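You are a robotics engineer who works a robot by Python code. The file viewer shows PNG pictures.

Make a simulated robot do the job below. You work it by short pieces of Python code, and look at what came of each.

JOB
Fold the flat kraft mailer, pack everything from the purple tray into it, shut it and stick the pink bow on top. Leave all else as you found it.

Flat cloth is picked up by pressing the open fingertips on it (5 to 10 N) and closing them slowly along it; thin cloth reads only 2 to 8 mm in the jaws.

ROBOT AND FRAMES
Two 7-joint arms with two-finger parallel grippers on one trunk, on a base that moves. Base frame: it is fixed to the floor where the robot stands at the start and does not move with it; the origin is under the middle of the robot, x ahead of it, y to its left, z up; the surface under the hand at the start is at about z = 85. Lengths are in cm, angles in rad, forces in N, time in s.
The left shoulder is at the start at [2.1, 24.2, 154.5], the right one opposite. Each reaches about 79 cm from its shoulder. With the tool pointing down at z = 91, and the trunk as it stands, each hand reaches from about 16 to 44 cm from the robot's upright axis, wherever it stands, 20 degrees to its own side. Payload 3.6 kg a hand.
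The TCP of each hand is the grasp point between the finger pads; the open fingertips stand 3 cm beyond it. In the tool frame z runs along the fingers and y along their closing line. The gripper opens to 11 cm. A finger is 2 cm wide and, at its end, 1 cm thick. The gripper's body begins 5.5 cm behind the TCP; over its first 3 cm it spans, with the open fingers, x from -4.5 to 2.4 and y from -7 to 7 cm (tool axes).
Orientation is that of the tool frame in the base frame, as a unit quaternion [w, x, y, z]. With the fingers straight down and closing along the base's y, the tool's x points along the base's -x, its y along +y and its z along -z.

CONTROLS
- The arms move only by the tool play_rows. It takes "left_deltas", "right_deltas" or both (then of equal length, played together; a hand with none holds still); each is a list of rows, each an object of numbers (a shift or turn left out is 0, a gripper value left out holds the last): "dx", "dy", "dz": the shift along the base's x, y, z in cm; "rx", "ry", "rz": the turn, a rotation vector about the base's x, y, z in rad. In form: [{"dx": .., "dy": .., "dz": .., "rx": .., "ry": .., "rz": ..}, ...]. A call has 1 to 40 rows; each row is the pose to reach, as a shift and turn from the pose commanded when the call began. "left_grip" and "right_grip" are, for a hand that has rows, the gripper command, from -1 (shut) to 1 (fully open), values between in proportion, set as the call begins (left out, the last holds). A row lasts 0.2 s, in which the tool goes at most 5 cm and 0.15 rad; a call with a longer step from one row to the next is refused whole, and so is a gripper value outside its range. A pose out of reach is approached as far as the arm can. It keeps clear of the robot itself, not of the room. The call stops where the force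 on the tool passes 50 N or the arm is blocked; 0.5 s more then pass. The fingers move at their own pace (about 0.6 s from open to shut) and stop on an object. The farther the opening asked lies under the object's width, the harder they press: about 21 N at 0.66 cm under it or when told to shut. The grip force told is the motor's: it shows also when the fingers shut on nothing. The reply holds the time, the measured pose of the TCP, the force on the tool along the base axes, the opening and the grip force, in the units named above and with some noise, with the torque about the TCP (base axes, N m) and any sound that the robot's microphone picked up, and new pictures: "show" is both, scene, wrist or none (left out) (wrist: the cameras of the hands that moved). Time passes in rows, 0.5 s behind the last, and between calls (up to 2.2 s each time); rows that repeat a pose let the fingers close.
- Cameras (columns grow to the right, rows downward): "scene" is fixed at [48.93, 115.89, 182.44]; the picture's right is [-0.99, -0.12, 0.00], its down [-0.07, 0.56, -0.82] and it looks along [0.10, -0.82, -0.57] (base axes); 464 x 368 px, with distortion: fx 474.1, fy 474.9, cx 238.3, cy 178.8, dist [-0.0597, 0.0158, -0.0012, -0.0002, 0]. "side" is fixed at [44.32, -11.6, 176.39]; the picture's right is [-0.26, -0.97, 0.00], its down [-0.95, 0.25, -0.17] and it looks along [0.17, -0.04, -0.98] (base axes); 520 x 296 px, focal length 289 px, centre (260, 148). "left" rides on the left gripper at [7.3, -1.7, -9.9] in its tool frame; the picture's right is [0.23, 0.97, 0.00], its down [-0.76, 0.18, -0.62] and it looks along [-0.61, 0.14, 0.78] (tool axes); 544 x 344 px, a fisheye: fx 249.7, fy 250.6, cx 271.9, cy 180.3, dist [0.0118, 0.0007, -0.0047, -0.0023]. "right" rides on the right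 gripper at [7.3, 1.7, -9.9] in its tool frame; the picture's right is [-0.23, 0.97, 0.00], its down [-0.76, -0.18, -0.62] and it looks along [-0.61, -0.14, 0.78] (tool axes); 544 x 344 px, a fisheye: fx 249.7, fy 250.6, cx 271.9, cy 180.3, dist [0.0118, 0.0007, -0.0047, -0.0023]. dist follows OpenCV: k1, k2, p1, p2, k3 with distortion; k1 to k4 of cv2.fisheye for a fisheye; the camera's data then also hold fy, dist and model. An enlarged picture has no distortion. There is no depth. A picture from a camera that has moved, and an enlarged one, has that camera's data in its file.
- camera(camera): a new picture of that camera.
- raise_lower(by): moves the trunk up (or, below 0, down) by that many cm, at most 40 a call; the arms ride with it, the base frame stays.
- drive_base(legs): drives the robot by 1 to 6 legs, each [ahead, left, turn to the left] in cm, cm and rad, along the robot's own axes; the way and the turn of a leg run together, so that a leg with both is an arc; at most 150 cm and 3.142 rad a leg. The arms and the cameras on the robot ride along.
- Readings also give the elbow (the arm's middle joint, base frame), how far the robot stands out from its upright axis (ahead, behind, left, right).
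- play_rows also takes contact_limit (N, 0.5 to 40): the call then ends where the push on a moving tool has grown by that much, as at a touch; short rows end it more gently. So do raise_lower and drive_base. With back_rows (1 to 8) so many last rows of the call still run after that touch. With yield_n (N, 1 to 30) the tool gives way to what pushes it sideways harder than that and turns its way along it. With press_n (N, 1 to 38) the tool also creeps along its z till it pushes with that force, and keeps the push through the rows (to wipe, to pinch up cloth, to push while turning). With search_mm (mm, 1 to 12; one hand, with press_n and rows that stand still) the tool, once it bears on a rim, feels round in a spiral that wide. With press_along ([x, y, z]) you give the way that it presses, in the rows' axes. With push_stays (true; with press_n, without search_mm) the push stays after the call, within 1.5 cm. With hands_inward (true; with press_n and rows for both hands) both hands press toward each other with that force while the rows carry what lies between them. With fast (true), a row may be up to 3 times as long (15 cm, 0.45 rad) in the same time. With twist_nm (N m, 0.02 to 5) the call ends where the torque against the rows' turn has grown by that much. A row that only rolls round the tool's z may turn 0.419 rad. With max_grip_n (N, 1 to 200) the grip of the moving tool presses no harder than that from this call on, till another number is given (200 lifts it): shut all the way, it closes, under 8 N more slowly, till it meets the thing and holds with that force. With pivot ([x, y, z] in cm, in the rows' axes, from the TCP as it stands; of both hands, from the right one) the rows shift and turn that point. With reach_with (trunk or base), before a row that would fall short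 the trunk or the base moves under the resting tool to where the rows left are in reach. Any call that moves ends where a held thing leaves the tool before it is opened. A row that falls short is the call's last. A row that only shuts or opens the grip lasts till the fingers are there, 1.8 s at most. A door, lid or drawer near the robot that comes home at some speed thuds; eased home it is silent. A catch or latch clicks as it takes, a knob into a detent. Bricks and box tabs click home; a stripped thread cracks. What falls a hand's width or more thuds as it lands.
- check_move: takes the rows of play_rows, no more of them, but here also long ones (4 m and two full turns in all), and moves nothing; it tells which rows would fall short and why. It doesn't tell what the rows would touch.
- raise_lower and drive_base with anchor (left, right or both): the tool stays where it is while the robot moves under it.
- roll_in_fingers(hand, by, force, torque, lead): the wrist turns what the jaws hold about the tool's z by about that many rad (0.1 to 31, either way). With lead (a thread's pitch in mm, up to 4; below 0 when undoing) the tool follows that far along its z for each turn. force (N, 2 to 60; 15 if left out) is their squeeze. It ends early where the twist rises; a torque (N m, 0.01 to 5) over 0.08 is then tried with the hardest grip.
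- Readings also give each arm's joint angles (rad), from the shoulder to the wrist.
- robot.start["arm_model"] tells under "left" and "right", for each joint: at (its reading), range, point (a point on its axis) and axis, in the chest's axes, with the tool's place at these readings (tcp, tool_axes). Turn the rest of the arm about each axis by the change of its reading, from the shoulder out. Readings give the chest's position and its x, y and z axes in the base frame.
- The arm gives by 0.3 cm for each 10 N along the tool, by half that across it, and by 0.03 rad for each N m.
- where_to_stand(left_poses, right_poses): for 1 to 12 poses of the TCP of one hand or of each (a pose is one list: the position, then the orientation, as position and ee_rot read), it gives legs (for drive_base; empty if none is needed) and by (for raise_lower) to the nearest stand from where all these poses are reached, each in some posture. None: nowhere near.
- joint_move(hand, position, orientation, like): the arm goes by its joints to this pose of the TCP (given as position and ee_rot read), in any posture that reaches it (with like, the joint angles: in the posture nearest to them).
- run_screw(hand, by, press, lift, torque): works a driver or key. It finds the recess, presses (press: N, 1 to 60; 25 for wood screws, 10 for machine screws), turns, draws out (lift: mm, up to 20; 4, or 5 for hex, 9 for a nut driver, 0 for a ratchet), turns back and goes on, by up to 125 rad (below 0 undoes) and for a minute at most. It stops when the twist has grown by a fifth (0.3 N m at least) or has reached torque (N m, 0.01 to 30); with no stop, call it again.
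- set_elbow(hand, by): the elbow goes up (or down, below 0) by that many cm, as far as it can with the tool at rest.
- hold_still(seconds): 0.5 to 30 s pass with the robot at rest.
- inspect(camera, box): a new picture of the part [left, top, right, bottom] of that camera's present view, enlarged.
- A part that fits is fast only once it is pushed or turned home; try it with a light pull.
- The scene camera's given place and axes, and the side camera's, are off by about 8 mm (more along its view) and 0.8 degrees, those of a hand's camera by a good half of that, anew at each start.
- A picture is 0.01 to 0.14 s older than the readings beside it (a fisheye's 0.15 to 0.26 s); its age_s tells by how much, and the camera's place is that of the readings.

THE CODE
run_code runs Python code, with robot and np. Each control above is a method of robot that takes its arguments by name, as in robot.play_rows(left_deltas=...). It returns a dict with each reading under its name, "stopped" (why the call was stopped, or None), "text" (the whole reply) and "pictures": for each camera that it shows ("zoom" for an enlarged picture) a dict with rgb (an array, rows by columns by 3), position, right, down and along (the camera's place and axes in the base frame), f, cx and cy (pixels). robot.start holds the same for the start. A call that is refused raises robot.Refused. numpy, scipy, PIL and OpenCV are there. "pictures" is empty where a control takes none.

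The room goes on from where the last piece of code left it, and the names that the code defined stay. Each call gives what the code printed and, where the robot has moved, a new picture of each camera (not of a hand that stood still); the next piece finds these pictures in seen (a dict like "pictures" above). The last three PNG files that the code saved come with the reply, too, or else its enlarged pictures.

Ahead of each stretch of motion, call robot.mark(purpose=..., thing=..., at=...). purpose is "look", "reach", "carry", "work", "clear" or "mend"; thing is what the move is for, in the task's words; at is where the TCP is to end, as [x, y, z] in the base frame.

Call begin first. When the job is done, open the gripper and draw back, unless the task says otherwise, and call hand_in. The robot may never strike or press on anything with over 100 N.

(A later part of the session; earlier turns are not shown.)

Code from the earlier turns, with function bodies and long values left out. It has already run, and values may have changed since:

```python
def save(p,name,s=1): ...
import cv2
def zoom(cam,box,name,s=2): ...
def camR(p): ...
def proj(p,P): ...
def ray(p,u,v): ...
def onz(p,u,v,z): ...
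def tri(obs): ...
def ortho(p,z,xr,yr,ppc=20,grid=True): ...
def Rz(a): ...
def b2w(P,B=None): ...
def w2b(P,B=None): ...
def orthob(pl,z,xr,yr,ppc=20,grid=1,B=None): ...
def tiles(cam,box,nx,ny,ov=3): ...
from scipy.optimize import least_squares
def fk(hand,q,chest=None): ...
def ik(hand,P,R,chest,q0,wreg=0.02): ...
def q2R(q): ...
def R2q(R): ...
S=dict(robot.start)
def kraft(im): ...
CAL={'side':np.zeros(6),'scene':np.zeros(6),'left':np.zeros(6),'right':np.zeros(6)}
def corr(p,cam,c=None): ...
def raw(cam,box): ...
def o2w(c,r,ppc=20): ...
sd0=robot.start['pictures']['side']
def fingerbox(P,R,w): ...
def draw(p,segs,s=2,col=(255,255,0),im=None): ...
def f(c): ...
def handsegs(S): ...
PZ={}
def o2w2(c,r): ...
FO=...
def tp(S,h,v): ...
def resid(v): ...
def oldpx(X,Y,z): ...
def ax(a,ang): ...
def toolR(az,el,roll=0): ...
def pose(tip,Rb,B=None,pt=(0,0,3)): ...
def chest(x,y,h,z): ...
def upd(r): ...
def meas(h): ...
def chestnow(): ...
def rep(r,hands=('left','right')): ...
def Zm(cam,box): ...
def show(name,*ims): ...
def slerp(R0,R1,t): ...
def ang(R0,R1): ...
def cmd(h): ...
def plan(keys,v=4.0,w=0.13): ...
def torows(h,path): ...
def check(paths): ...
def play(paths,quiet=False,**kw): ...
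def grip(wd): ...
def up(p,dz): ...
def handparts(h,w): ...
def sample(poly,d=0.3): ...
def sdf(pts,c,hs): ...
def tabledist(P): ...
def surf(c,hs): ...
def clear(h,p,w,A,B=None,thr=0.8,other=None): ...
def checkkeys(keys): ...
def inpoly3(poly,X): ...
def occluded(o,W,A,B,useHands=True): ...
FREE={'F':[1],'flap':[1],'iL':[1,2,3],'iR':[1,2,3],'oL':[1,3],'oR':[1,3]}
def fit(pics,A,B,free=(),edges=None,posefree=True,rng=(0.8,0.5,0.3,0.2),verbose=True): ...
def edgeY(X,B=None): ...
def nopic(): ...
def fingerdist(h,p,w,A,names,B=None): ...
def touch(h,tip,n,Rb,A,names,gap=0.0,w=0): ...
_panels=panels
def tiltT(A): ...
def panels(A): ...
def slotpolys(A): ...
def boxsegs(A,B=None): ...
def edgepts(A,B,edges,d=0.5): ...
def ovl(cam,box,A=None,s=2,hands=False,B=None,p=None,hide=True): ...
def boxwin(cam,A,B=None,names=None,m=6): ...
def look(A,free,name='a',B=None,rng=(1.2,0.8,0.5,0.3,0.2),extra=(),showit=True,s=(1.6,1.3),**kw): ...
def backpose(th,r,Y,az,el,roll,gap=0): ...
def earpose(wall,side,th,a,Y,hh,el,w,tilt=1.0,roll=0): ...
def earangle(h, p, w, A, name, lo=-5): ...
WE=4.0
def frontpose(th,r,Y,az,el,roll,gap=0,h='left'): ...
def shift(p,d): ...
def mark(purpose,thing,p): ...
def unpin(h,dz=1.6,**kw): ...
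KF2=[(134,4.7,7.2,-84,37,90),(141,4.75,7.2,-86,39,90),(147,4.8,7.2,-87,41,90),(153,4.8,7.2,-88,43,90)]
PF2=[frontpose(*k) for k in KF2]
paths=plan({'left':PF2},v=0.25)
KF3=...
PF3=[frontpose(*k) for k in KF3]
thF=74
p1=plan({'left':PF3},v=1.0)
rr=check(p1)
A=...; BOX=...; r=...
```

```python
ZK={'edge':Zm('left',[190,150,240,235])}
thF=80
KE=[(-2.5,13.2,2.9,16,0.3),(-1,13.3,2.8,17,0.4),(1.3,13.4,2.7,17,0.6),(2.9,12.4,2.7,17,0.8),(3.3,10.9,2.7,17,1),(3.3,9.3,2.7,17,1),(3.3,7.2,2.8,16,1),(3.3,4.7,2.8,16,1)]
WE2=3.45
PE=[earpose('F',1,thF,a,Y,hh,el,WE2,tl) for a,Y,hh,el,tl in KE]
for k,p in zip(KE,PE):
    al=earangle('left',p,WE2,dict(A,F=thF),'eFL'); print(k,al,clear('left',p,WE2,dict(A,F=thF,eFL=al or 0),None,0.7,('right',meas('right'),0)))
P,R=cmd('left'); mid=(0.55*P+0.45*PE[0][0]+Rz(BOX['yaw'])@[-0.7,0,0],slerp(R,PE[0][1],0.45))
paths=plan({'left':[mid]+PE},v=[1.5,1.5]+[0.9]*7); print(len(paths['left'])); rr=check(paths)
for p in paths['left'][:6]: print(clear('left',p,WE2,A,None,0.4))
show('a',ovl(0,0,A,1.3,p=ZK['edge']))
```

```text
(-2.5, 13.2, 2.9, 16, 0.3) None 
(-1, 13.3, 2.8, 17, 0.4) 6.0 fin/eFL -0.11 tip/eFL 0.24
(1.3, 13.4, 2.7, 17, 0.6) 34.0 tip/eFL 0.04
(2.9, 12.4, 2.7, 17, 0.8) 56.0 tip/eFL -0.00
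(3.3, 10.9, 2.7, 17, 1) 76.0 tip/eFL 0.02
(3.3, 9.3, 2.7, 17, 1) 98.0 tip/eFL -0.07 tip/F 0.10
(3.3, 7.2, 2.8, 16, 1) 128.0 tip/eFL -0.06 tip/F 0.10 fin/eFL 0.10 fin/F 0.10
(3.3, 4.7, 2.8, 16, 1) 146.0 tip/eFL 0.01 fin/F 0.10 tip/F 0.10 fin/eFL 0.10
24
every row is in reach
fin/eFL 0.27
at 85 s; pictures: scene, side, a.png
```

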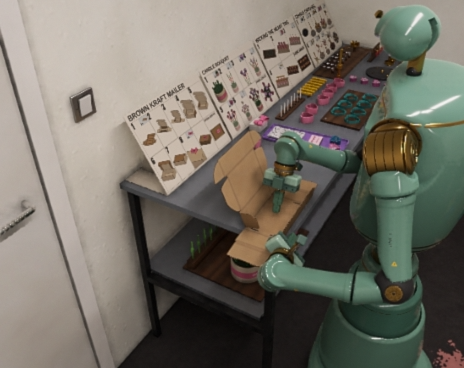

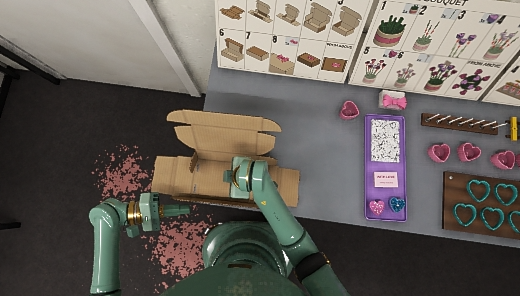

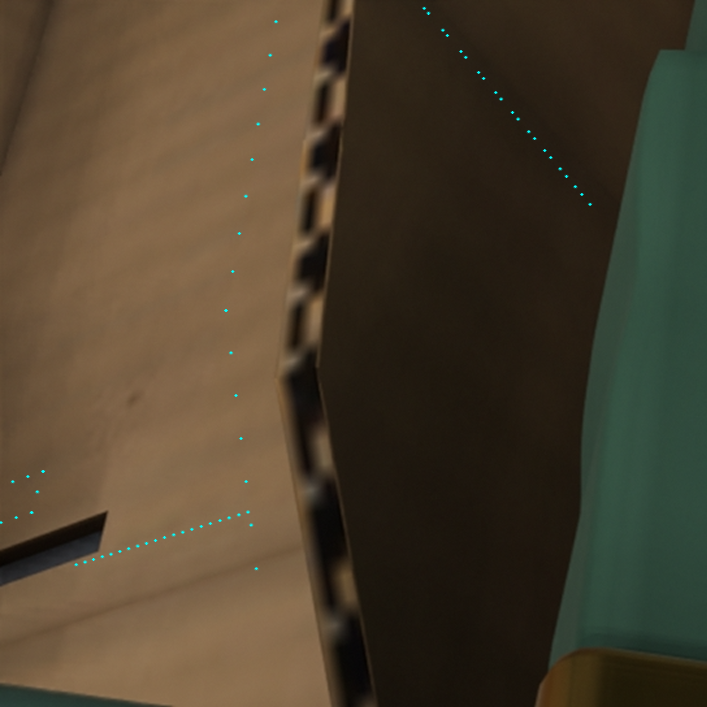

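```python
CALSET=[]
def keep(cam,boxes,A,B=None):
    for b in boxes: CALSET.append((cam,raw(cam,b),dict(A),dict(B or BOX),meas('left'),meas('right'),S['left_grip_width'],S['right_grip_width']))
keep('left',[[0,20,300,240]],A)
mark('work','kraft mailer ear',PE[-1])
r=play(paths,left_grip=grip(WE2)); rep(r,['right']); print(S['left_finger_force'])
A,BOX=look(dict(A,eFL=145),('F','B','eFL','eBL'),rng=(1.5,0.8,0.5,0.3,0.2),showit=False)
keep('left',[[60,20,400,260]],A)
show('a',ovl('left',[100,20,400,260],A,1.3),ovl('side',boxwin('side',A,names=['eFL','base']),A,1.5))
```

```text
t 90.3 stopped None []
  left tip(box) [-5.03  4.69  2.93] F(box) [-3.1 -0.9 -1.3] w 3.36 q [-0.04  0.39 -0.1   1.74  2.19 -1.74  1.95] elb [30. 35. 97.]
t 90.3 stopped None []
  right tip(box) [ 0.89 -1.37  0.47] F(box) [ 4.1 -0.1 26.4] w 0.01 q [ 0.32 -0.13 -0.59  1.72  2.68  2.19  1.53] elb [ 25. -20.  97.]
2.2
fit o [53.04 -2.72 85.15] yaw -20.80 {'F': np.float64(85.2), 'B': np.float64(71.1), 'eFL': np.float64(148.4), 'eBL': np.float64(81.4)} n [325, 289] med 0.031
at 90 s; pictures: scene, left, side, a.png
```

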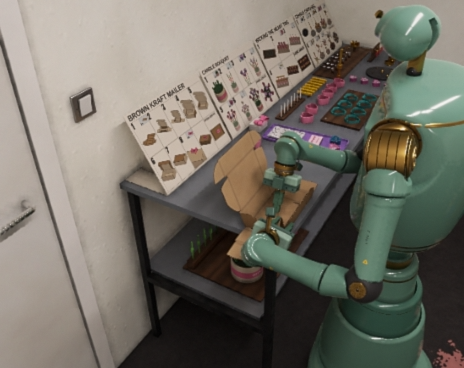

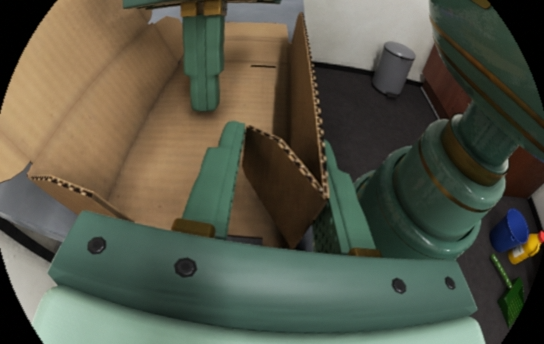

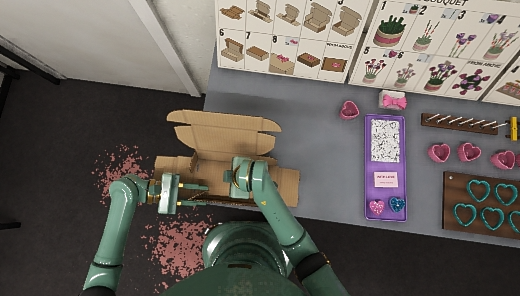

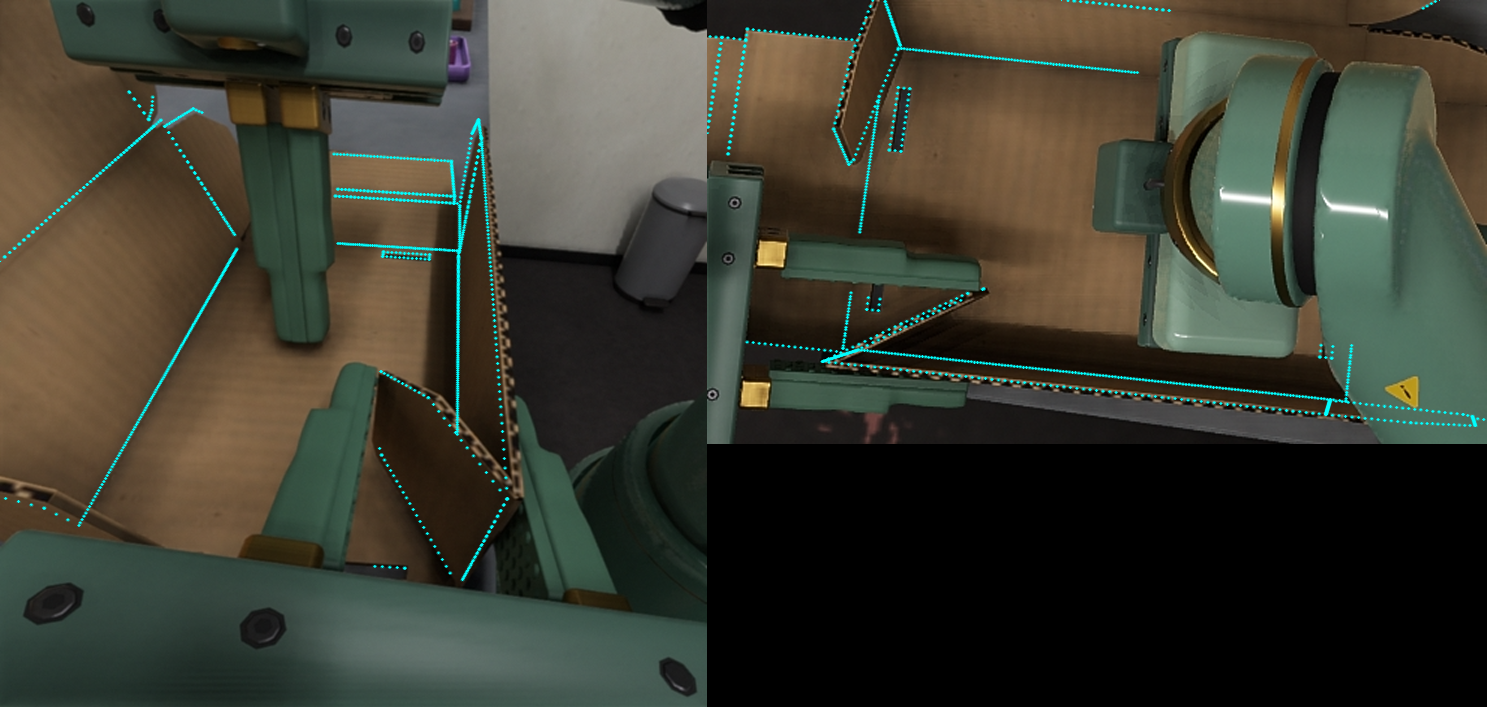

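```python
TH=0.24
F0=_panels({})
SY=10.16; HO=5.80; ST=0.99; HI=5.65
def chain(o,s,i,d):
    """(Y,z) of the point on the inner panel's OUTER face at d from its crease, and the push direction"""
    a=np.radians([o,o+s,o+s+i]); e=np.c_[np.cos(a),np.sin(a)]; n=np.array([-np.sin(a[2]),np.cos(a[2])])
    return np.array([SY,TH/2])+HO*e[0]+ST*e[1]+d*e[2]-n*TH/2,n
def sideR(side,el): return toolR(-90*side,el,90*side)
def sidepose(side,o,s,i,d,el,w,X=0.0,gap=0.0,dv=(0,0)):
    """d: where the pad-side tip edge of the pushing (upper/inner) finger lies along the inner panel"""
    p,n=chain(o,s,i,d); e=np.radians(el); f=np.array([-np.cos(e),-np.sin(e)]); b=np.array([-np.sin(e),np.cos(e)])  # b: from the pad to the finger's back
    lift=max(0,0.9*(b@n),1.45*(b@n)-2.1*(f@n)) if b@n>0 else 0
    p=p-n*(lift+gap)+np.array(dv); c=p-b*w/2
    return pose((X,side*c[0],c[1]),sideR(side,el))
WS=6.6
KS=[(0,0,0,3.9,0,0.5),(12,0,0,4.0,0),(26,0,0,4.1,2),(40,0,0,4.1,6),(55,0,0,4.0,11),(70,0,0,3.9,17),(84,2,0,3.9,23),(93,8,2,3.9,29),(95,25,3,3.9,37),(94,45,4,3.9,47),(92,65,5,3.9,57),(91,84,6,3.9,67),(90,92,18,3.9,77)]
A2=dict(A,F=80.5,eFL=84)
def sp(side,k,w=WS): return sidepose(side,k[0],k[1],k[2],k[3],k[4],w,gap=k[5] if len(k)>5 else 0)
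PS=[sp(1,k) for k in KS]
for k,p in zip(KS,PS): print(k,w2b(p[0]+3*p[1][:,2]).round(1),clear('left',p,WS,dict(A2,oL=k[0],sL=k[1],iL=k[2],**({'B':80,'eBL':90,'eFL':90} if k[0]>80 else {})),None,0.7,('right',meas('right'),0)))
c=cmd('left'); o1=shift(c,(0,3.5,0)); o2=shift(c,(0.3,8,0.4)); o3=pose((-3,20,3.6),toolR(-90,10,25)); o4=pose((-1,25,1),toolR(-90,2,65)); o5=shift(PS[0],(0,4,-0.2))
pa=plan({'left':[o1,o2,o3,o4,o5,PS[0]]},v=[1,1.5,3,3,2.5,2]); print(len(pa['left']))
for i,p in enumerate(pa['left']):
    cc=clear('left',p,3.4 if i<8 else WS,A2,None,0.6)
    if cc and i>5: print(i,cc)
check(pa); check(plan({'left':PS},v=5,w=0.15)); nopic()
```

```text
(0, 0, 0, 3.9, 0, 0.5) [ 0.  20.8 -5.2] fin/iL 0.67
(12, 0, 0, 4.0, 0) [-0.  20.9 -2. ] tip/iL 0.14 fin/iL 0.60
(26, 0, 0, 4.1, 2) [-0.  20.5  0.7] tip/iL 0.04
(40, 0, 0, 4.1, 6) [-0.  19.4  3.2] tip/iL 0.04
(55, 0, 0, 4.0, 11) [ 0.  17.6  5.3] tip/iL 0.03
(70, 0, 0, 3.9, 17) [ 0.  15.4  6.8] tip/iL 0.01
(84, 2, 0, 3.9, 23) [ 0.  12.9  7.7] tip/iL 0.03
(93, 8, 2, 3.9, 29) [-0.  10.7  7.9] tip/iL -0.02
(95, 25, 3, 3.9, 37) [0.  9.2 7.5] tip/iL -0.08
(94, 45, 4, 3.9, 47) [-0.   8.4  6.7] tip/iL -0.10
(92, 65, 5, 3.9, 57) [-0.   8.1  5.8] tip/iL -0.12
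(91, 84, 6, 3.9, 67) [-0.   8.2  4.8] tip/iL -0.13
(90, 92, 18, 3.9, 77) [0.  8.7 3.9] tip/iL -0.09
24
11 tip/iL -0.15
12 tip/iL -0.52
13 tip/iL -0.04
left hand would fall short: row 16, 17, 18, 19, 20, 21, 22, 23, 24 (row 16: joint 5 at its end (1 is at the shoulder); short by 1.0 cm and 0.122 rad; the last pose is in reach with the trunk moved by -10.0 cm; with reach_with the robot looks for a place from which the rows are in reach)
left hand would fall short: row 9, 10, 11 (row 9: the arm is stretched; short by 0.6 cm and 0.035 rad; another posture of the arm reaches the last pose; with reach_with the robot looks for a place from which the rows are in reach)
at 90 s; pictures: scene, side, none.png
```

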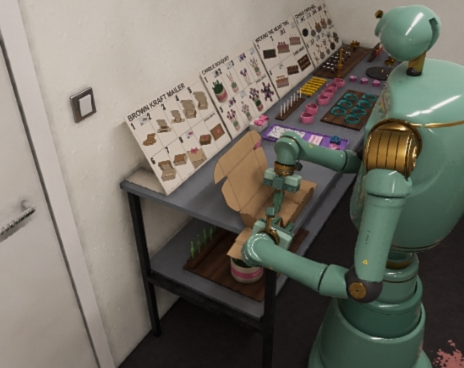

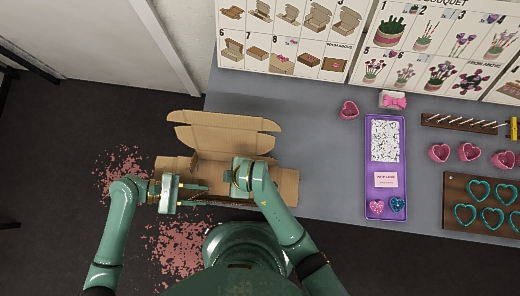

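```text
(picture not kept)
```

```python
def sidepose(side,o,s,i,d,el,w,az=90,gap=0.0,X=0.0):
    h='left' if side>0 else 'right'; L='L' if side>0 else 'R'
    p,n=chain(o,s,i,d); Rb=toolR(-az*side,el,90*side); yy=Rb[:,1]*side   # from the pushing finger toward the other
    tip=np.array([X,side*p[0],p[1]])+yy*w/2; n3=-np.array([0,side*n[0],n[1]])
    A_={'o'+L:o,'s'+L:s,'i'+L:i}; dd=2.5
    for _ in range(15):
        P,R=pose(tip+dd*n3,Rb); pts=(b2w(sample(panels(A_)['i'+L],0.2))-P)@R; k=str(-side)
        e=min(sdf(pts,*handparts(h,w)[q+k]).min() for q in('tip','fin'))-TH/2-gap; dd-=e
        if abs(e)<0.01: break
    return pose(tip+dd*n3,Rb)
KS=[(0,0,0,3.7,18,68,0.5),(12,0,0,3.8,18,68),(26,0,0,4.0,19,70),(40,0,0,4.2,20,73),(55,0,0,4.1,22,77),(70,0,0,4.0,25,82),(84,2,0,3.9,28,87),(93,8,2,3.9,33,90),(95,25,3,3.9,40,90),(94,45,4,3.9,48,90),(92,65,5,3.9,57,90),(91,84,6,3.9,67,90),(90,92,18,3.9,77,90)]
def sp(side,k,w=WS): return sidepose(side,k[0],k[1],k[2],k[3],k[4],w,k[5],gap=k[6] if len(k)>6 else 0)
PS=[sp(1,k) for k in KS]
for k,p in zip(KS,PS): print(k,w2b(p[0]+p[1]@[0,-WS/2,3]).round(1),clear('left',p,WS,dict(A2,oL=k[0],sL=k[1],iL=k[2],**({'B':80,'eBL':90,'eFL':90} if k[0]>80 else {})),None,0.7,('right',meas('right'),0)))
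c=cmd('left'); o1=shift(c,(0,3.5,0)); o2=shift(c,(0.3,8,0.8)); o3=pose((-3.5,21,4.4),toolR(-80,18,20)); o4=pose((-2,25.5,1.5),toolR(-72,18,60)); o5=shift(PS[0],(-1.0,3.6,0.3))
pa=plan({'left':[o1,o2,o3,o4,o5,PS[0]]},v=[1,1.5,3,3,2.5,1.5]); print(len(pa['left']))
for i,p in enumerate(pa['left']):
    cc=clear('left',p,3.4 if i<8 else WS,A2,None,0.6)
    if cc and i>5: print(i,cc)
check(pa); check({'left':[o2,o3,o4,o5]+PS}); nopic()
```

```text
(0, 0, 0, 3.7, 18, 68, 0.5) [-0.  20.6 -2.9] fin/iL 0.63
(12, 0, 0, 3.8, 18, 68) [-0.  20.9  0.4] fin/iL 0.13
(26, 0, 0, 4.0, 19, 70) [-0.  20.4  3.7] fin/iL 0.03 tip/iL 0.14
(40, 0, 0, 4.2, 20, 73) [-0.  19.4  6.3] tip/iL 0.11 fin/iL 0.64
(55, 0, 0, 4.1, 22, 77) [-0.  17.3  8.4] tip/iL 0.09
(70, 0, 0, 4.0, 25, 82) [-0.  14.7  9.9] tip/iL 0.05
(84, 2, 0, 3.9, 28, 87) [-0.  11.8 10.7] tip/iL 0.04
(93, 8, 2, 3.9, 33, 90) [-0.   9.2 10.8] tip/iL 0.01
(95, 25, 3, 3.9, 40, 90) [ 0.   7.2 10.2] tip/iL -0.08
(94, 45, 4, 3.9, 48, 90) [-0.  6.  9.] tip/iL -0.11
(92, 65, 5, 3.9, 57, 90) [0.  5.4 7.6] tip/iL -0.14
(91, 84, 6, 3.9, 67, 90) [0.  5.2 6. ] tip/iL -0.14
(90, 92, 18, 3.9, 77, 90) [0.  5.5 4.6] tip/iL -0.11
24
12 tip/iL 0.39
every row is in reach
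every row is in reach
at 90 s; pictures: scene, side, none.png
```

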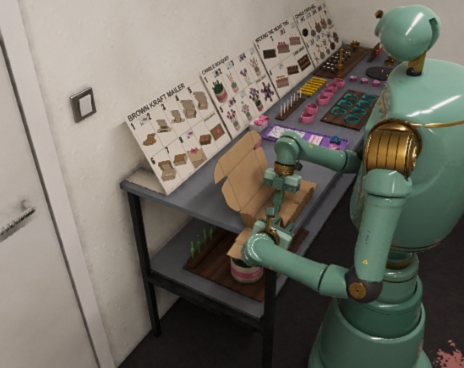

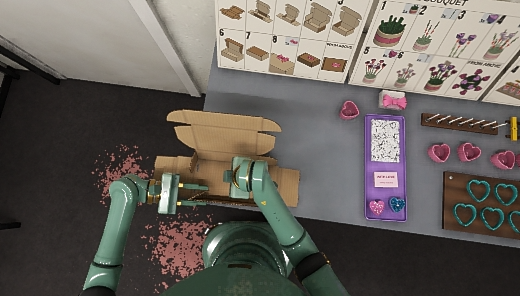

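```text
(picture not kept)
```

```python
mark('clear','kraft mailer ear',o2)
play(plan({'left':[o1,o2]},v=[1,1.5]),left_grip=grip(4.0),quiet=True)
o3=pose((-3.5,21,4.8),toolR(-80,18,18))
mark('reach','kraft mailer side wall',PS[0])
r=play(plan({'left':[o3,o4,o5,PS[0]]},v=[3,3,2.5,1.5]),left_grip=grip(WS))
A,BOX=look(dict(A2),('F','B','lid','eFL','eBL','oL'),rng=(1.5,0.8,0.5,0.3,0.2),s=(1.8,1.2))
```

```text
t 95.9 stopped None []
  left tip(box) [-0.17 21.59 -6.25] F(box) [-0.7 -0.3  0.7] w 6.56 q [ 0.15  0.22  0.53  1.13  2.09 -2.15  0.39] elb [35. 30. 96.]
fit o [53.02 -2.67 85.15] yaw -21.04 {'F': np.float64(80.8), 'B': np.float64(70.8), 'lid': np.float64(-3.3), 'eFL': np.float64(75.7), 'eBL': np.float64(82.1), 'oL': np.float64(-0.3)} n [347, 372] med 0.038
at 96 s; pictures: scene, left, side, a.png
```

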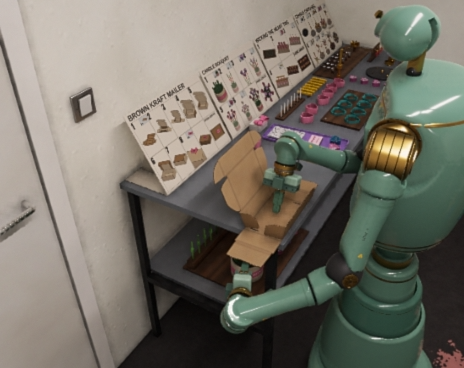

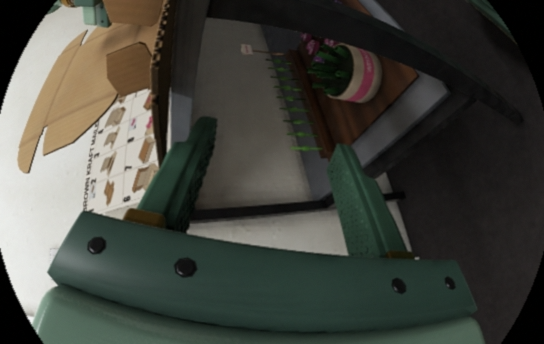

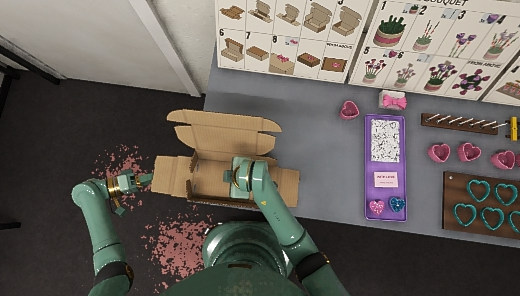

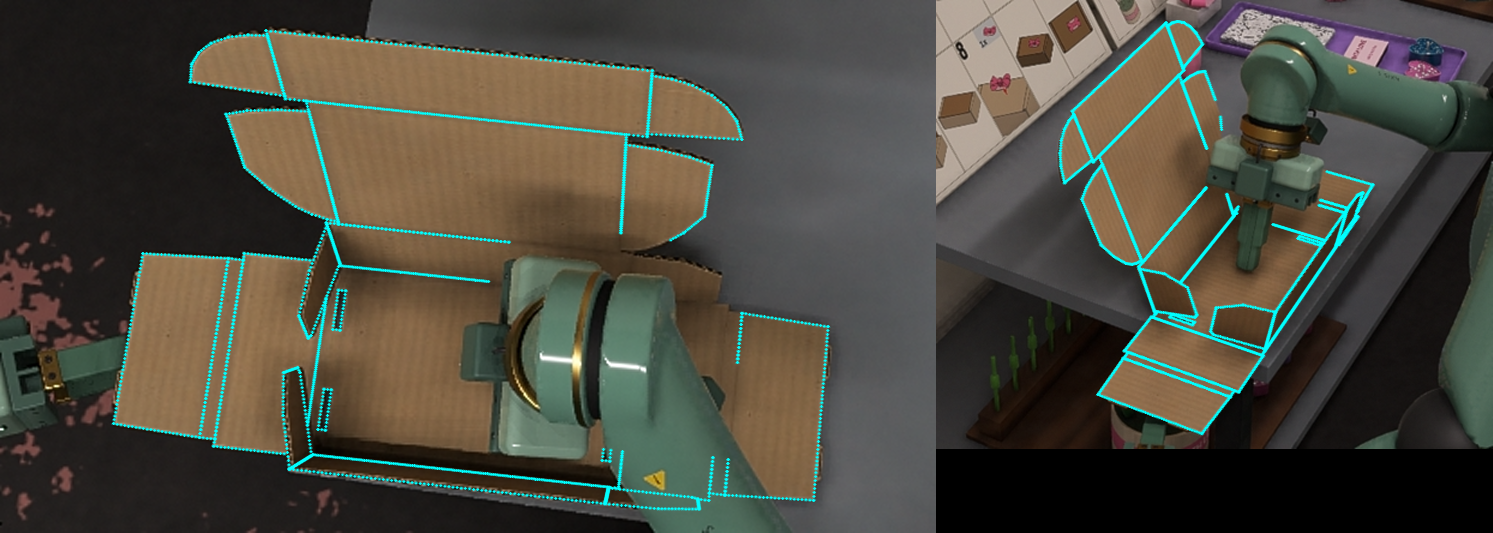

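```python
PS=[sp(1,k) for k in KS]
paths=plan({'left':PS[1:8]},v=1.3); print(len(paths['left']))
mark('work','kraft mailer side wall',PS[7])
r=play(paths); rep(r,['right'])
A,BOX=look(dict(A,oL=93,sL=8,iL=2,eFL=88,eBL=90),('F','B','eFL','eBL','oL','sL','iL'),rng=(1.0,0.8,0.5,0.3,0.2),s=(1.8,1.2))
```

```text
20
t 100.4 stopped None []
  left tip(box) [ 0.07 11.15  7.79] F(box) [1.2 1.4 0.4] w 6.59 q [ 0.19  0.39  0.04  1.81  2.2  -2.19  1.04] elb [37. 34. 98.]
t 100.4 stopped None []
  right tip(box) [ 0.91 -1.38  0.47] F(box) [ 2.2 -0.8 27.9] w 0.01 q [ 0.32 -0.13 -0.59  1.73  2.68  2.19  1.53] elb [ 25. -20.  97.]
fit o [52.99 -2.69 85.15] yaw -21.03 {'F': np.float64(78.3), 'B': np.float64(70.6), 'eFL': np.float64(91.0), 'eBL': np.float64(91.3), 'oL': np.float64(88.9), 'sL': np.float64(43.0), 'iL': np.float64(-27.5)} n [339, 265] med 0.038
at 100 s; pictures: scene, left, side, a.png
```

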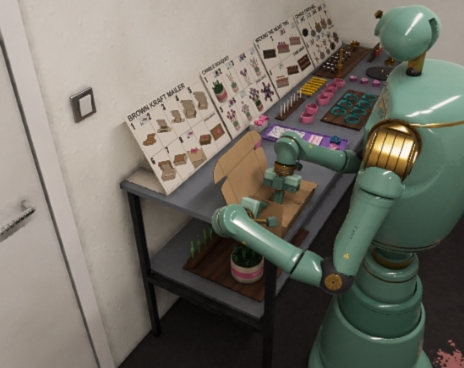

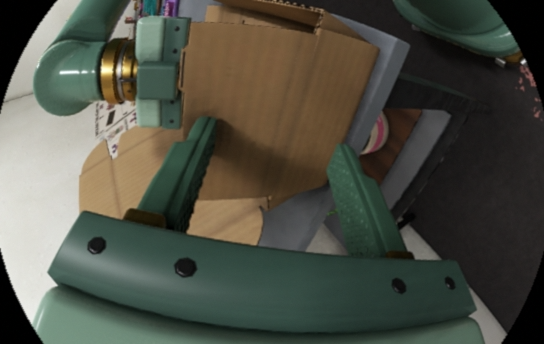

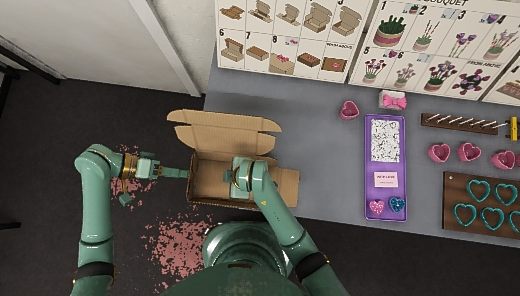

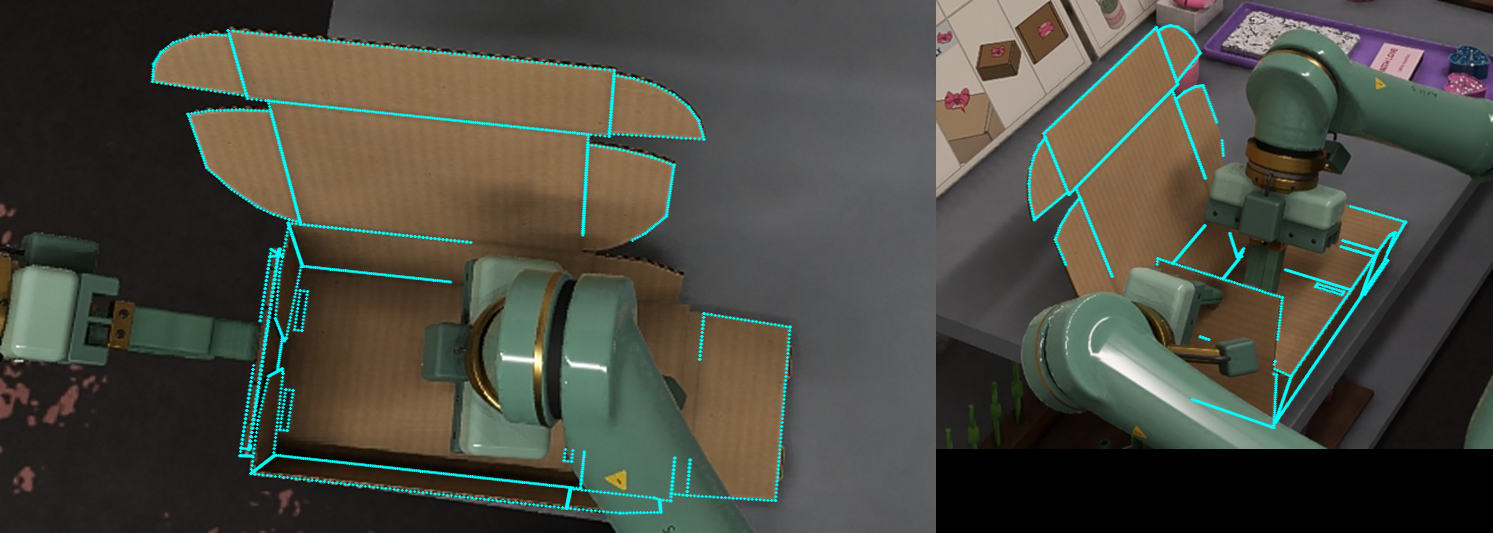

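```python
keep('left',[[60,0,420,240]],A)
paths=plan({'left':PS[8:12]},v=0.7); print(len(paths['left']))
r=play(paths); rep(r,['right'])
pl=Zm('left',[100,0,460,250])
A,BOX=look(dict(A,oL=91,sL=84,iL=6,eFL=88,eBL=90),('F','B','oL','sL','iL'),rng=(1.0,0.8,0.5,0.3,0.2),showit=False,extra=[pl])
show('a',ovl(0,0,A,1.4,p=pl),ovl('right',[60,100,480,260],None,1.6))
show('b',ovl('side',boxwin('side',A,names=['base','iL','oL','B','F']),A,1.8))
```

```text
9
t 102.6 stopped None []
  left tip(box) [0.27 8.32 4.75] F(box) [-0.8  0.6  3.9] w 6.6 q [ 0.32  0.4  -0.35  2.02  1.76 -2.35  1.47] elb [40. 32. 99.]
t 102.6 stopped None []
  right tip(box) [ 0.94 -1.35  0.47] F(box) [ 2.4  0.4 27.3] w 0.01 q [ 0.32 -0.13 -0.59  1.72  2.68  2.19  1.53] elb [ 25. -20.  97.]
fit o [53.05 -2.68 85.15] yaw -21.06 {'F': np.float64(78.3), 'B': np.float64(71.0), 'oL': np.float64(95.0), 'sL': np.float64(64.9), 'iL': np.float64(26.8)} n [288, 237, 99] med 0.043
at 103 s; pictures: scene, left, side, a.png, b.png
```

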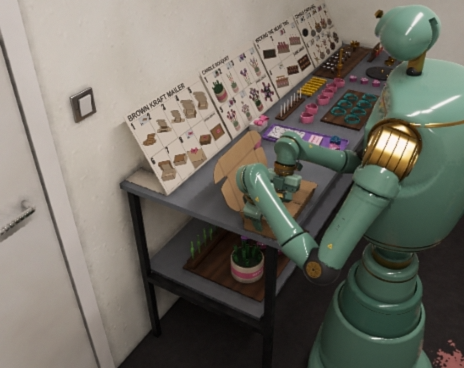

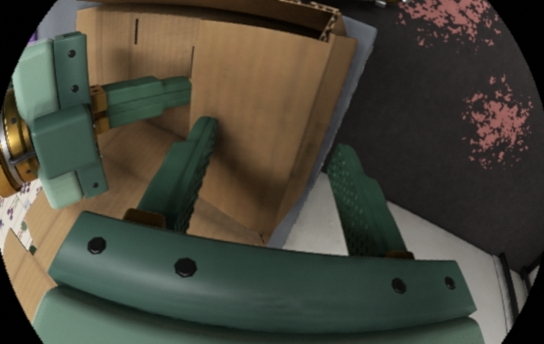

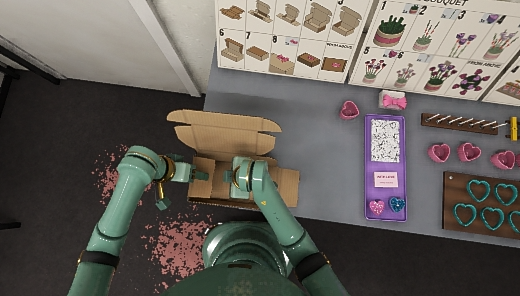

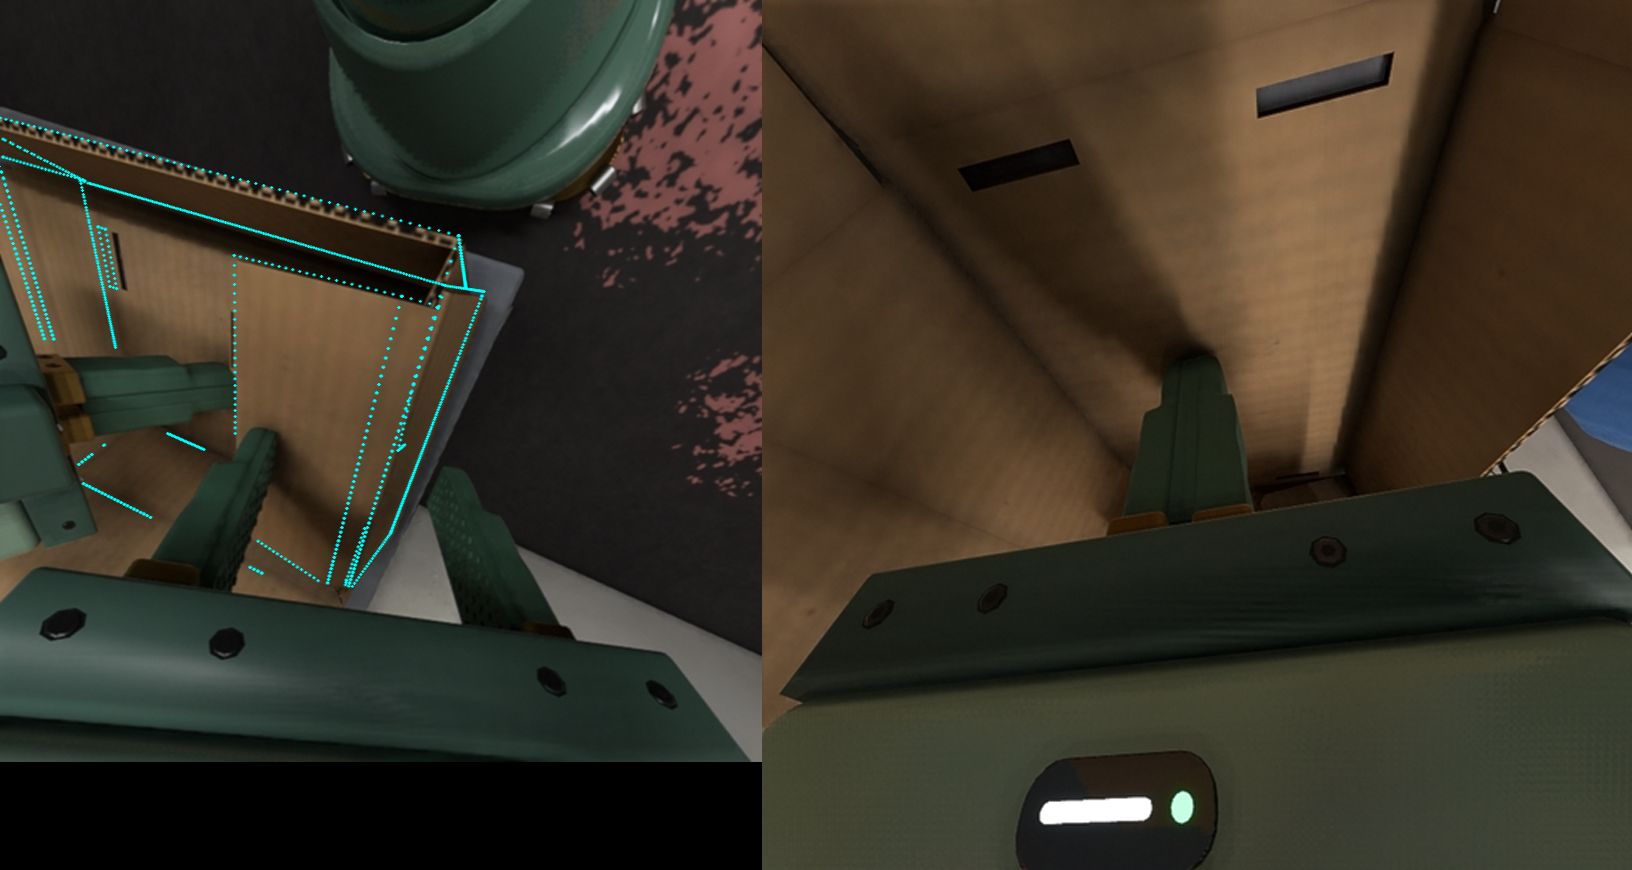

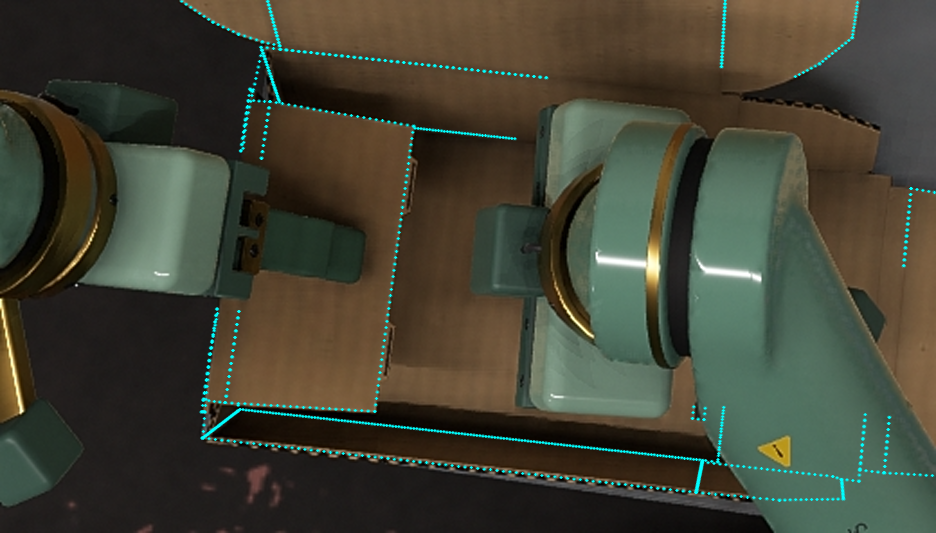

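```python
keep('left',[[100,0,460,250]],A)
show('a',ovl('left',[290,0,380,70],None,1.3),ovl('left',[235,195,305,255],None,1.3))
pb=b2w([6.5,9.5,5.8]); u=proj(corr(sd0,'side'),pb); pf=proj(corr(sd0,'side'),b2w([-6.3,9.5,5.8]))
show('b',ovl('side',[u[0]-14,u[1]-9,u[0]+14,u[1]+9],None,1.4),ovl('side',[pf[0]-14,pf[1]-9,pf[0]+14,pf[1]+9],None,1.4))
```

```text
at 103 s; pictures: a.png, b.png
```

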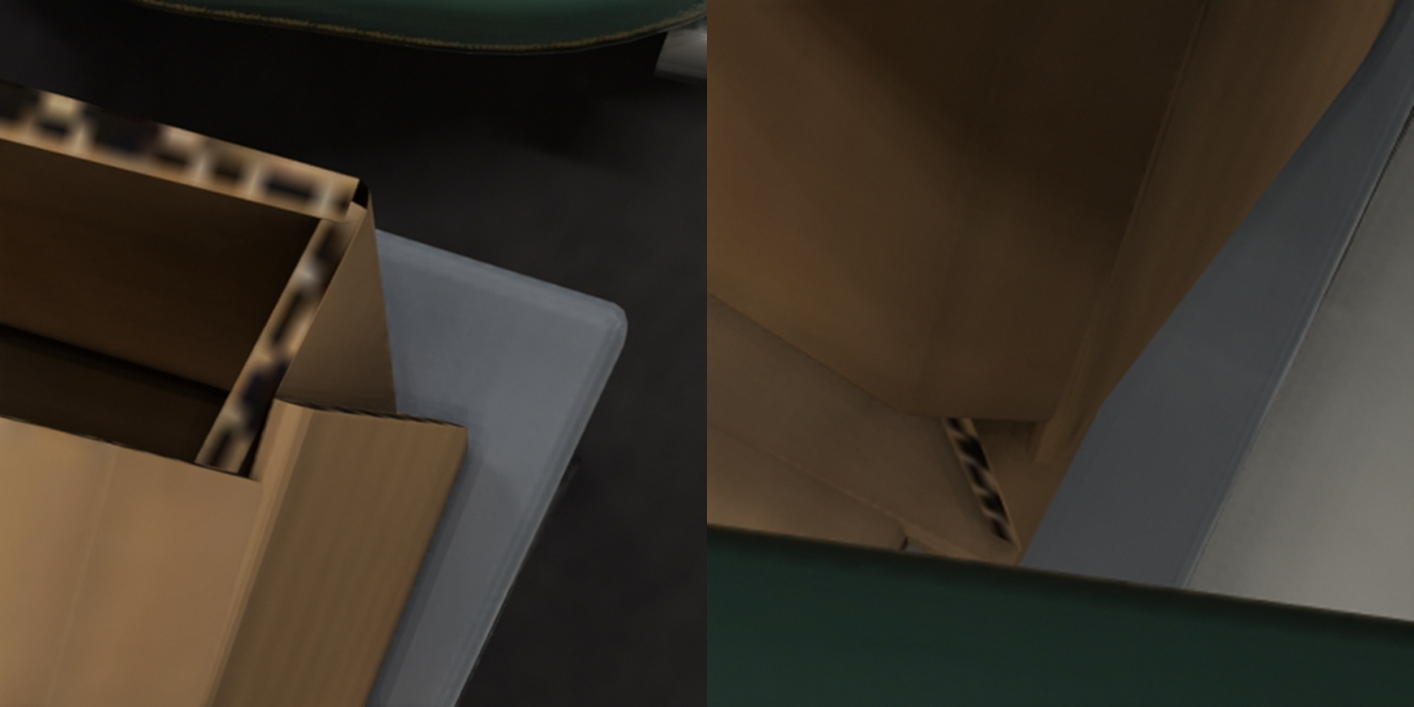

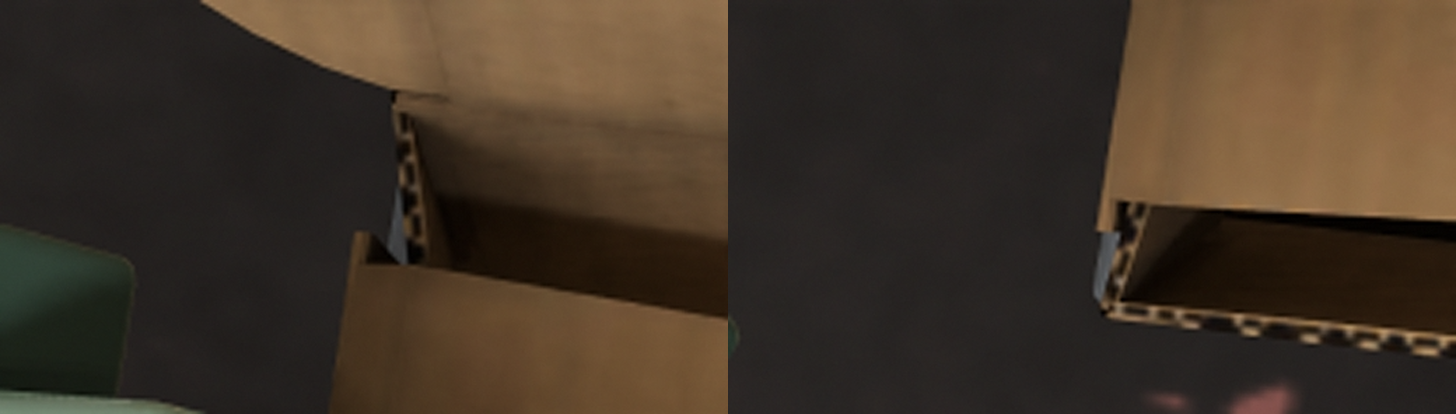

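```python
def padpose(side,Y,z,el,w,X=0.0):
    Rb=sideR(side,el); yy=Rb[:,1]*side
    return pose(np.array([X,side*Y,z])+yy*w/2,Rb)
def padnow(side):
    h='left' if side>0 else 'right'; P,R=meas(h); w=S[h+'_grip_width']
    return w2b(P+R@[0,-side*w/2,3]).round(2),w2b(P+R@[0,side*w/2,3]).round(2)
print(padnow(1))
w=5.3; ks=[padpose(1,5.7,5.3,73,w),padpose(1,5.75,4.5,80,w),padpose(1,5.9,3.9,86,w)]
for p,k in zip(ks,((90,85,18),(90,85,30),(88,85,42))): print(clear('left',p,w,dict(A,oL=k[0],sL=k[1],iL=k[2]),None,0.9,('right',meas('right'),0)))
paths=plan({'left':ks},v=0.5); rr=check(paths)
if 'every row' in rr['text']:
    mark('work','kraft mailer side wall',ks[-1])
    r=play(paths,left_grip=grip(w)); rep(r,['right']); print(padnow(1),S['left_finger_force'])
    pl=Zm('left',[100,0,460,250])
    A,BOX=look(dict(A,oL=89,sL=85,iL=42),('F','B','oL','sL','iL'),rng=(1.0,0.8,0.5,0.3,0.2),showit=False)
    show('a',ovl(0,0,None,1.4,p=pl),ovl('side',boxwin('side',A,names=['iL','oL','eBL','eFL']),None,1.8))
```

```text
(array([0.19, 5.25, 6.03]), array([ 0.24, 11.34,  3.48]))
tip/iL -0.14 tip/oL 0.50
tip/iL -0.10 tip/oL 0.69
tip/iL 0.02 tip/oL 0.79 fin/oL 0.87 fin/sL 0.88
every row is in reach
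t 103.7 stopped None []
  left tip(box) [0.38 8.67 3.52] F(box) [ 0.4 -1.   2.6] w 5.32 q [ 0.54  0.49 -0.73  2.01  1.72 -2.47  1.81] elb [ 46.  32. 102.]
t 103.7 stopped None []
  right tip(box) [ 0.88 -1.38  0.47] F(box) [ 2.1 -1.5 29.2] w 0.01 q [ 0.32 -0.13 -0.59  1.73  2.68  2.19  1.53] elb [ 24. -20.  97.]
(array([0.35, 6.01, 3.68]), array([ 0.4 , 11.32,  3.35])) 0.2
fit o [52.97 -2.68 85.15] yaw -21.01 {'F': np.float64(78.5), 'B': np.float64(69.6), 'oL': np.float64(89.3), 'sL': np.float64(31.4), 'iL': np.float64(88.7)} n [256, 218] med 0.040
at 104 s; pictures: scene, left, side, a.png
```

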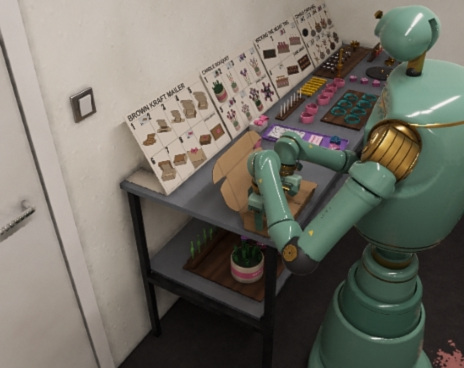

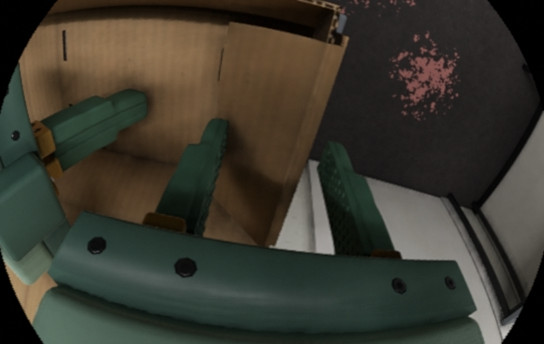

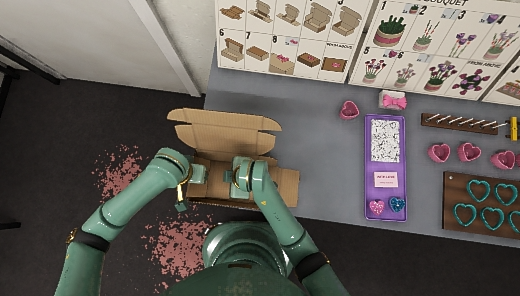

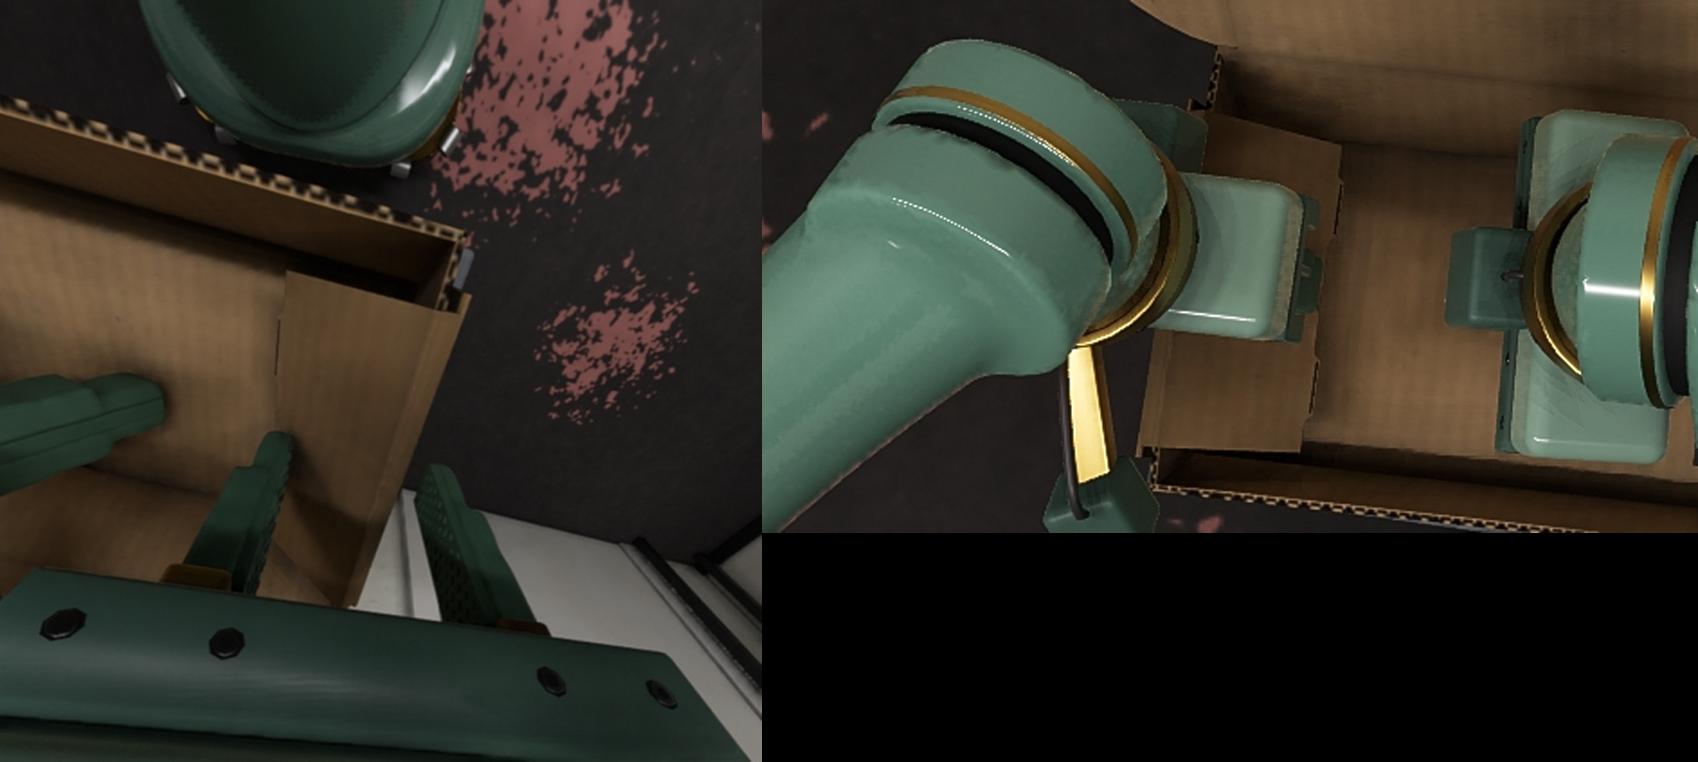

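```python
ps=Zm('side',boxwin('side',A,names=['iL','oL','eBL','eFL']))
X,e=tri([(pl,286/1.4,271/1.4),(ps,539/1.8,452/1.8)]); print(w2b(X),e)
X,e=tri([(pl,474/1.4,296/1.4),(ps,(1136-762)/1.8,456/1.8)]); print('outer top corner',w2b(X),e)
X,e=tri([(pl,462/1.4,232/1.4),(ps,(1152-762)/1.8,490/1.8)]); print('front wall top corner',w2b(X),e)
# refine the left camera on the stored pictures, using only the floor slots, lid outline and right flap
def camfit(cam,sets,edges,extra_res=None):
    c=CAL[cam].copy()
    for rg in (0.8,0.5,0.3,0.2):
        M=[]
        for (cm,p0,A_,B_,mL,mR,wL,wR) in sets:
            if cm!=cam: continue
            p=corr(p0,cam,c); W,T=edgepts(A_,B_,edges,0.4); o=np.asarray(p['position'])
            sv={k:S[k] for k in('left_position','left_ee_rot','right_position','right_ee_rot','left_grip_width','right_grip_width')}
            S.update(left_position=mL[0],left_ee_rot=R2q(mL[1]),right_position=mR[0],right_ee_rot=R2q(mR[1]),left_grip_width=wL,right_grip_width=wR)
            occ=occluded(o,W,A_,B_); S.update(sv)
            im=cv2.GaussianBlur(np.log(p['rgb'].astype(np.float32)+15),(0,0),0.8); h,w=im.shape[:2]
            uv=proj(p,W); tv=proj(p,W+0.1*T)-uv; nv=np.c_[-tv[:,1],tv[:,0]]/np.maximum(np.linalg.norm(tv,axis=1),1e-9)[:,None]
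            dep=(W-o)@np.asarray(p['along']); ppc=p['f']/np.maximum(dep,1)
            ok=(dep>3)&(uv[:,0]>4)&(uv[:,0]<w-5)&(uv[:,1]>4)&(uv[:,1]<h-5)&~occ
            ss=np.linspace(-1,1,41); G=(uv[:,None]+nv[:,None]*(ss[None]*rg*ppc[:,None])[...,None]).astype(np.float32)
            g=lambda Q:cv2.remap(im,Q[...,0],Q[...,1],cv2.INTER_LINEAR,borderMode=cv2.BORDER_REPLICATE)
            dv=nv[:,None].astype(np.float32); gr=np.linalg.norm(g(G+dv)-g(G-dv),axis=2)*(1-0.3*ss**2); k=gr.argmax(1); ok&=(gr.max(1)>0.1)&(k>0)&(k<40)
            M.append((p0,W[ok],G[np.arange(len(k)),k][ok],nv[ok],ppc[ok]))
        def res(c): return np.concatenate([((proj(corr(p0,cam,c),W)-q)*nv).sum(1)/ppc for p0,W,q,nv,ppc in M]+[extra_res(c)])
        s=least_squares(res,c,loss='cauchy',f_scale=rg/3); c=s.x
    print(cam,c,[len(m[1]) for m in M],np.median(np.abs(s.fun))); return c
def fing_res(h):
    return lambda c:np.concatenate([(proj(corr(PZ[k],h,c),tp(robot.start,h,[sx*0.955,sy*5.6,2.97]))-uv)*0.02 for hh,k,(sx,sy),uv in FO if hh==h])
print(CAL['left']); cL=camfit('left',CALSET,dict(FREE,slots=1),fing_res('left')); print(fing_res('left')(cL)/0.02); nopic()
```

```text
[-5.491  4.972  2.874] [0.06026585764543952, 0.06026585764545141]
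outer top corner [-6.221  9.769  7.244] [0.05044034287425926, 0.050440342874255154]
front wall top corner [-7.353  9.655  4.486] [0.04172059617503943, 0.04172059617505453]
[-0.131 -0.182  1.083  0.002  0.007 -0.004]
left [-0.18  -0.218  1.029 -0.001  0.007  0.001] [168, 176, 209, 134] 0.05695486431327811
[ 9.952  8.37  10.368  7.473  1.582  6.791  3.783  9.503]
at 104 s; pictures: none.png
```

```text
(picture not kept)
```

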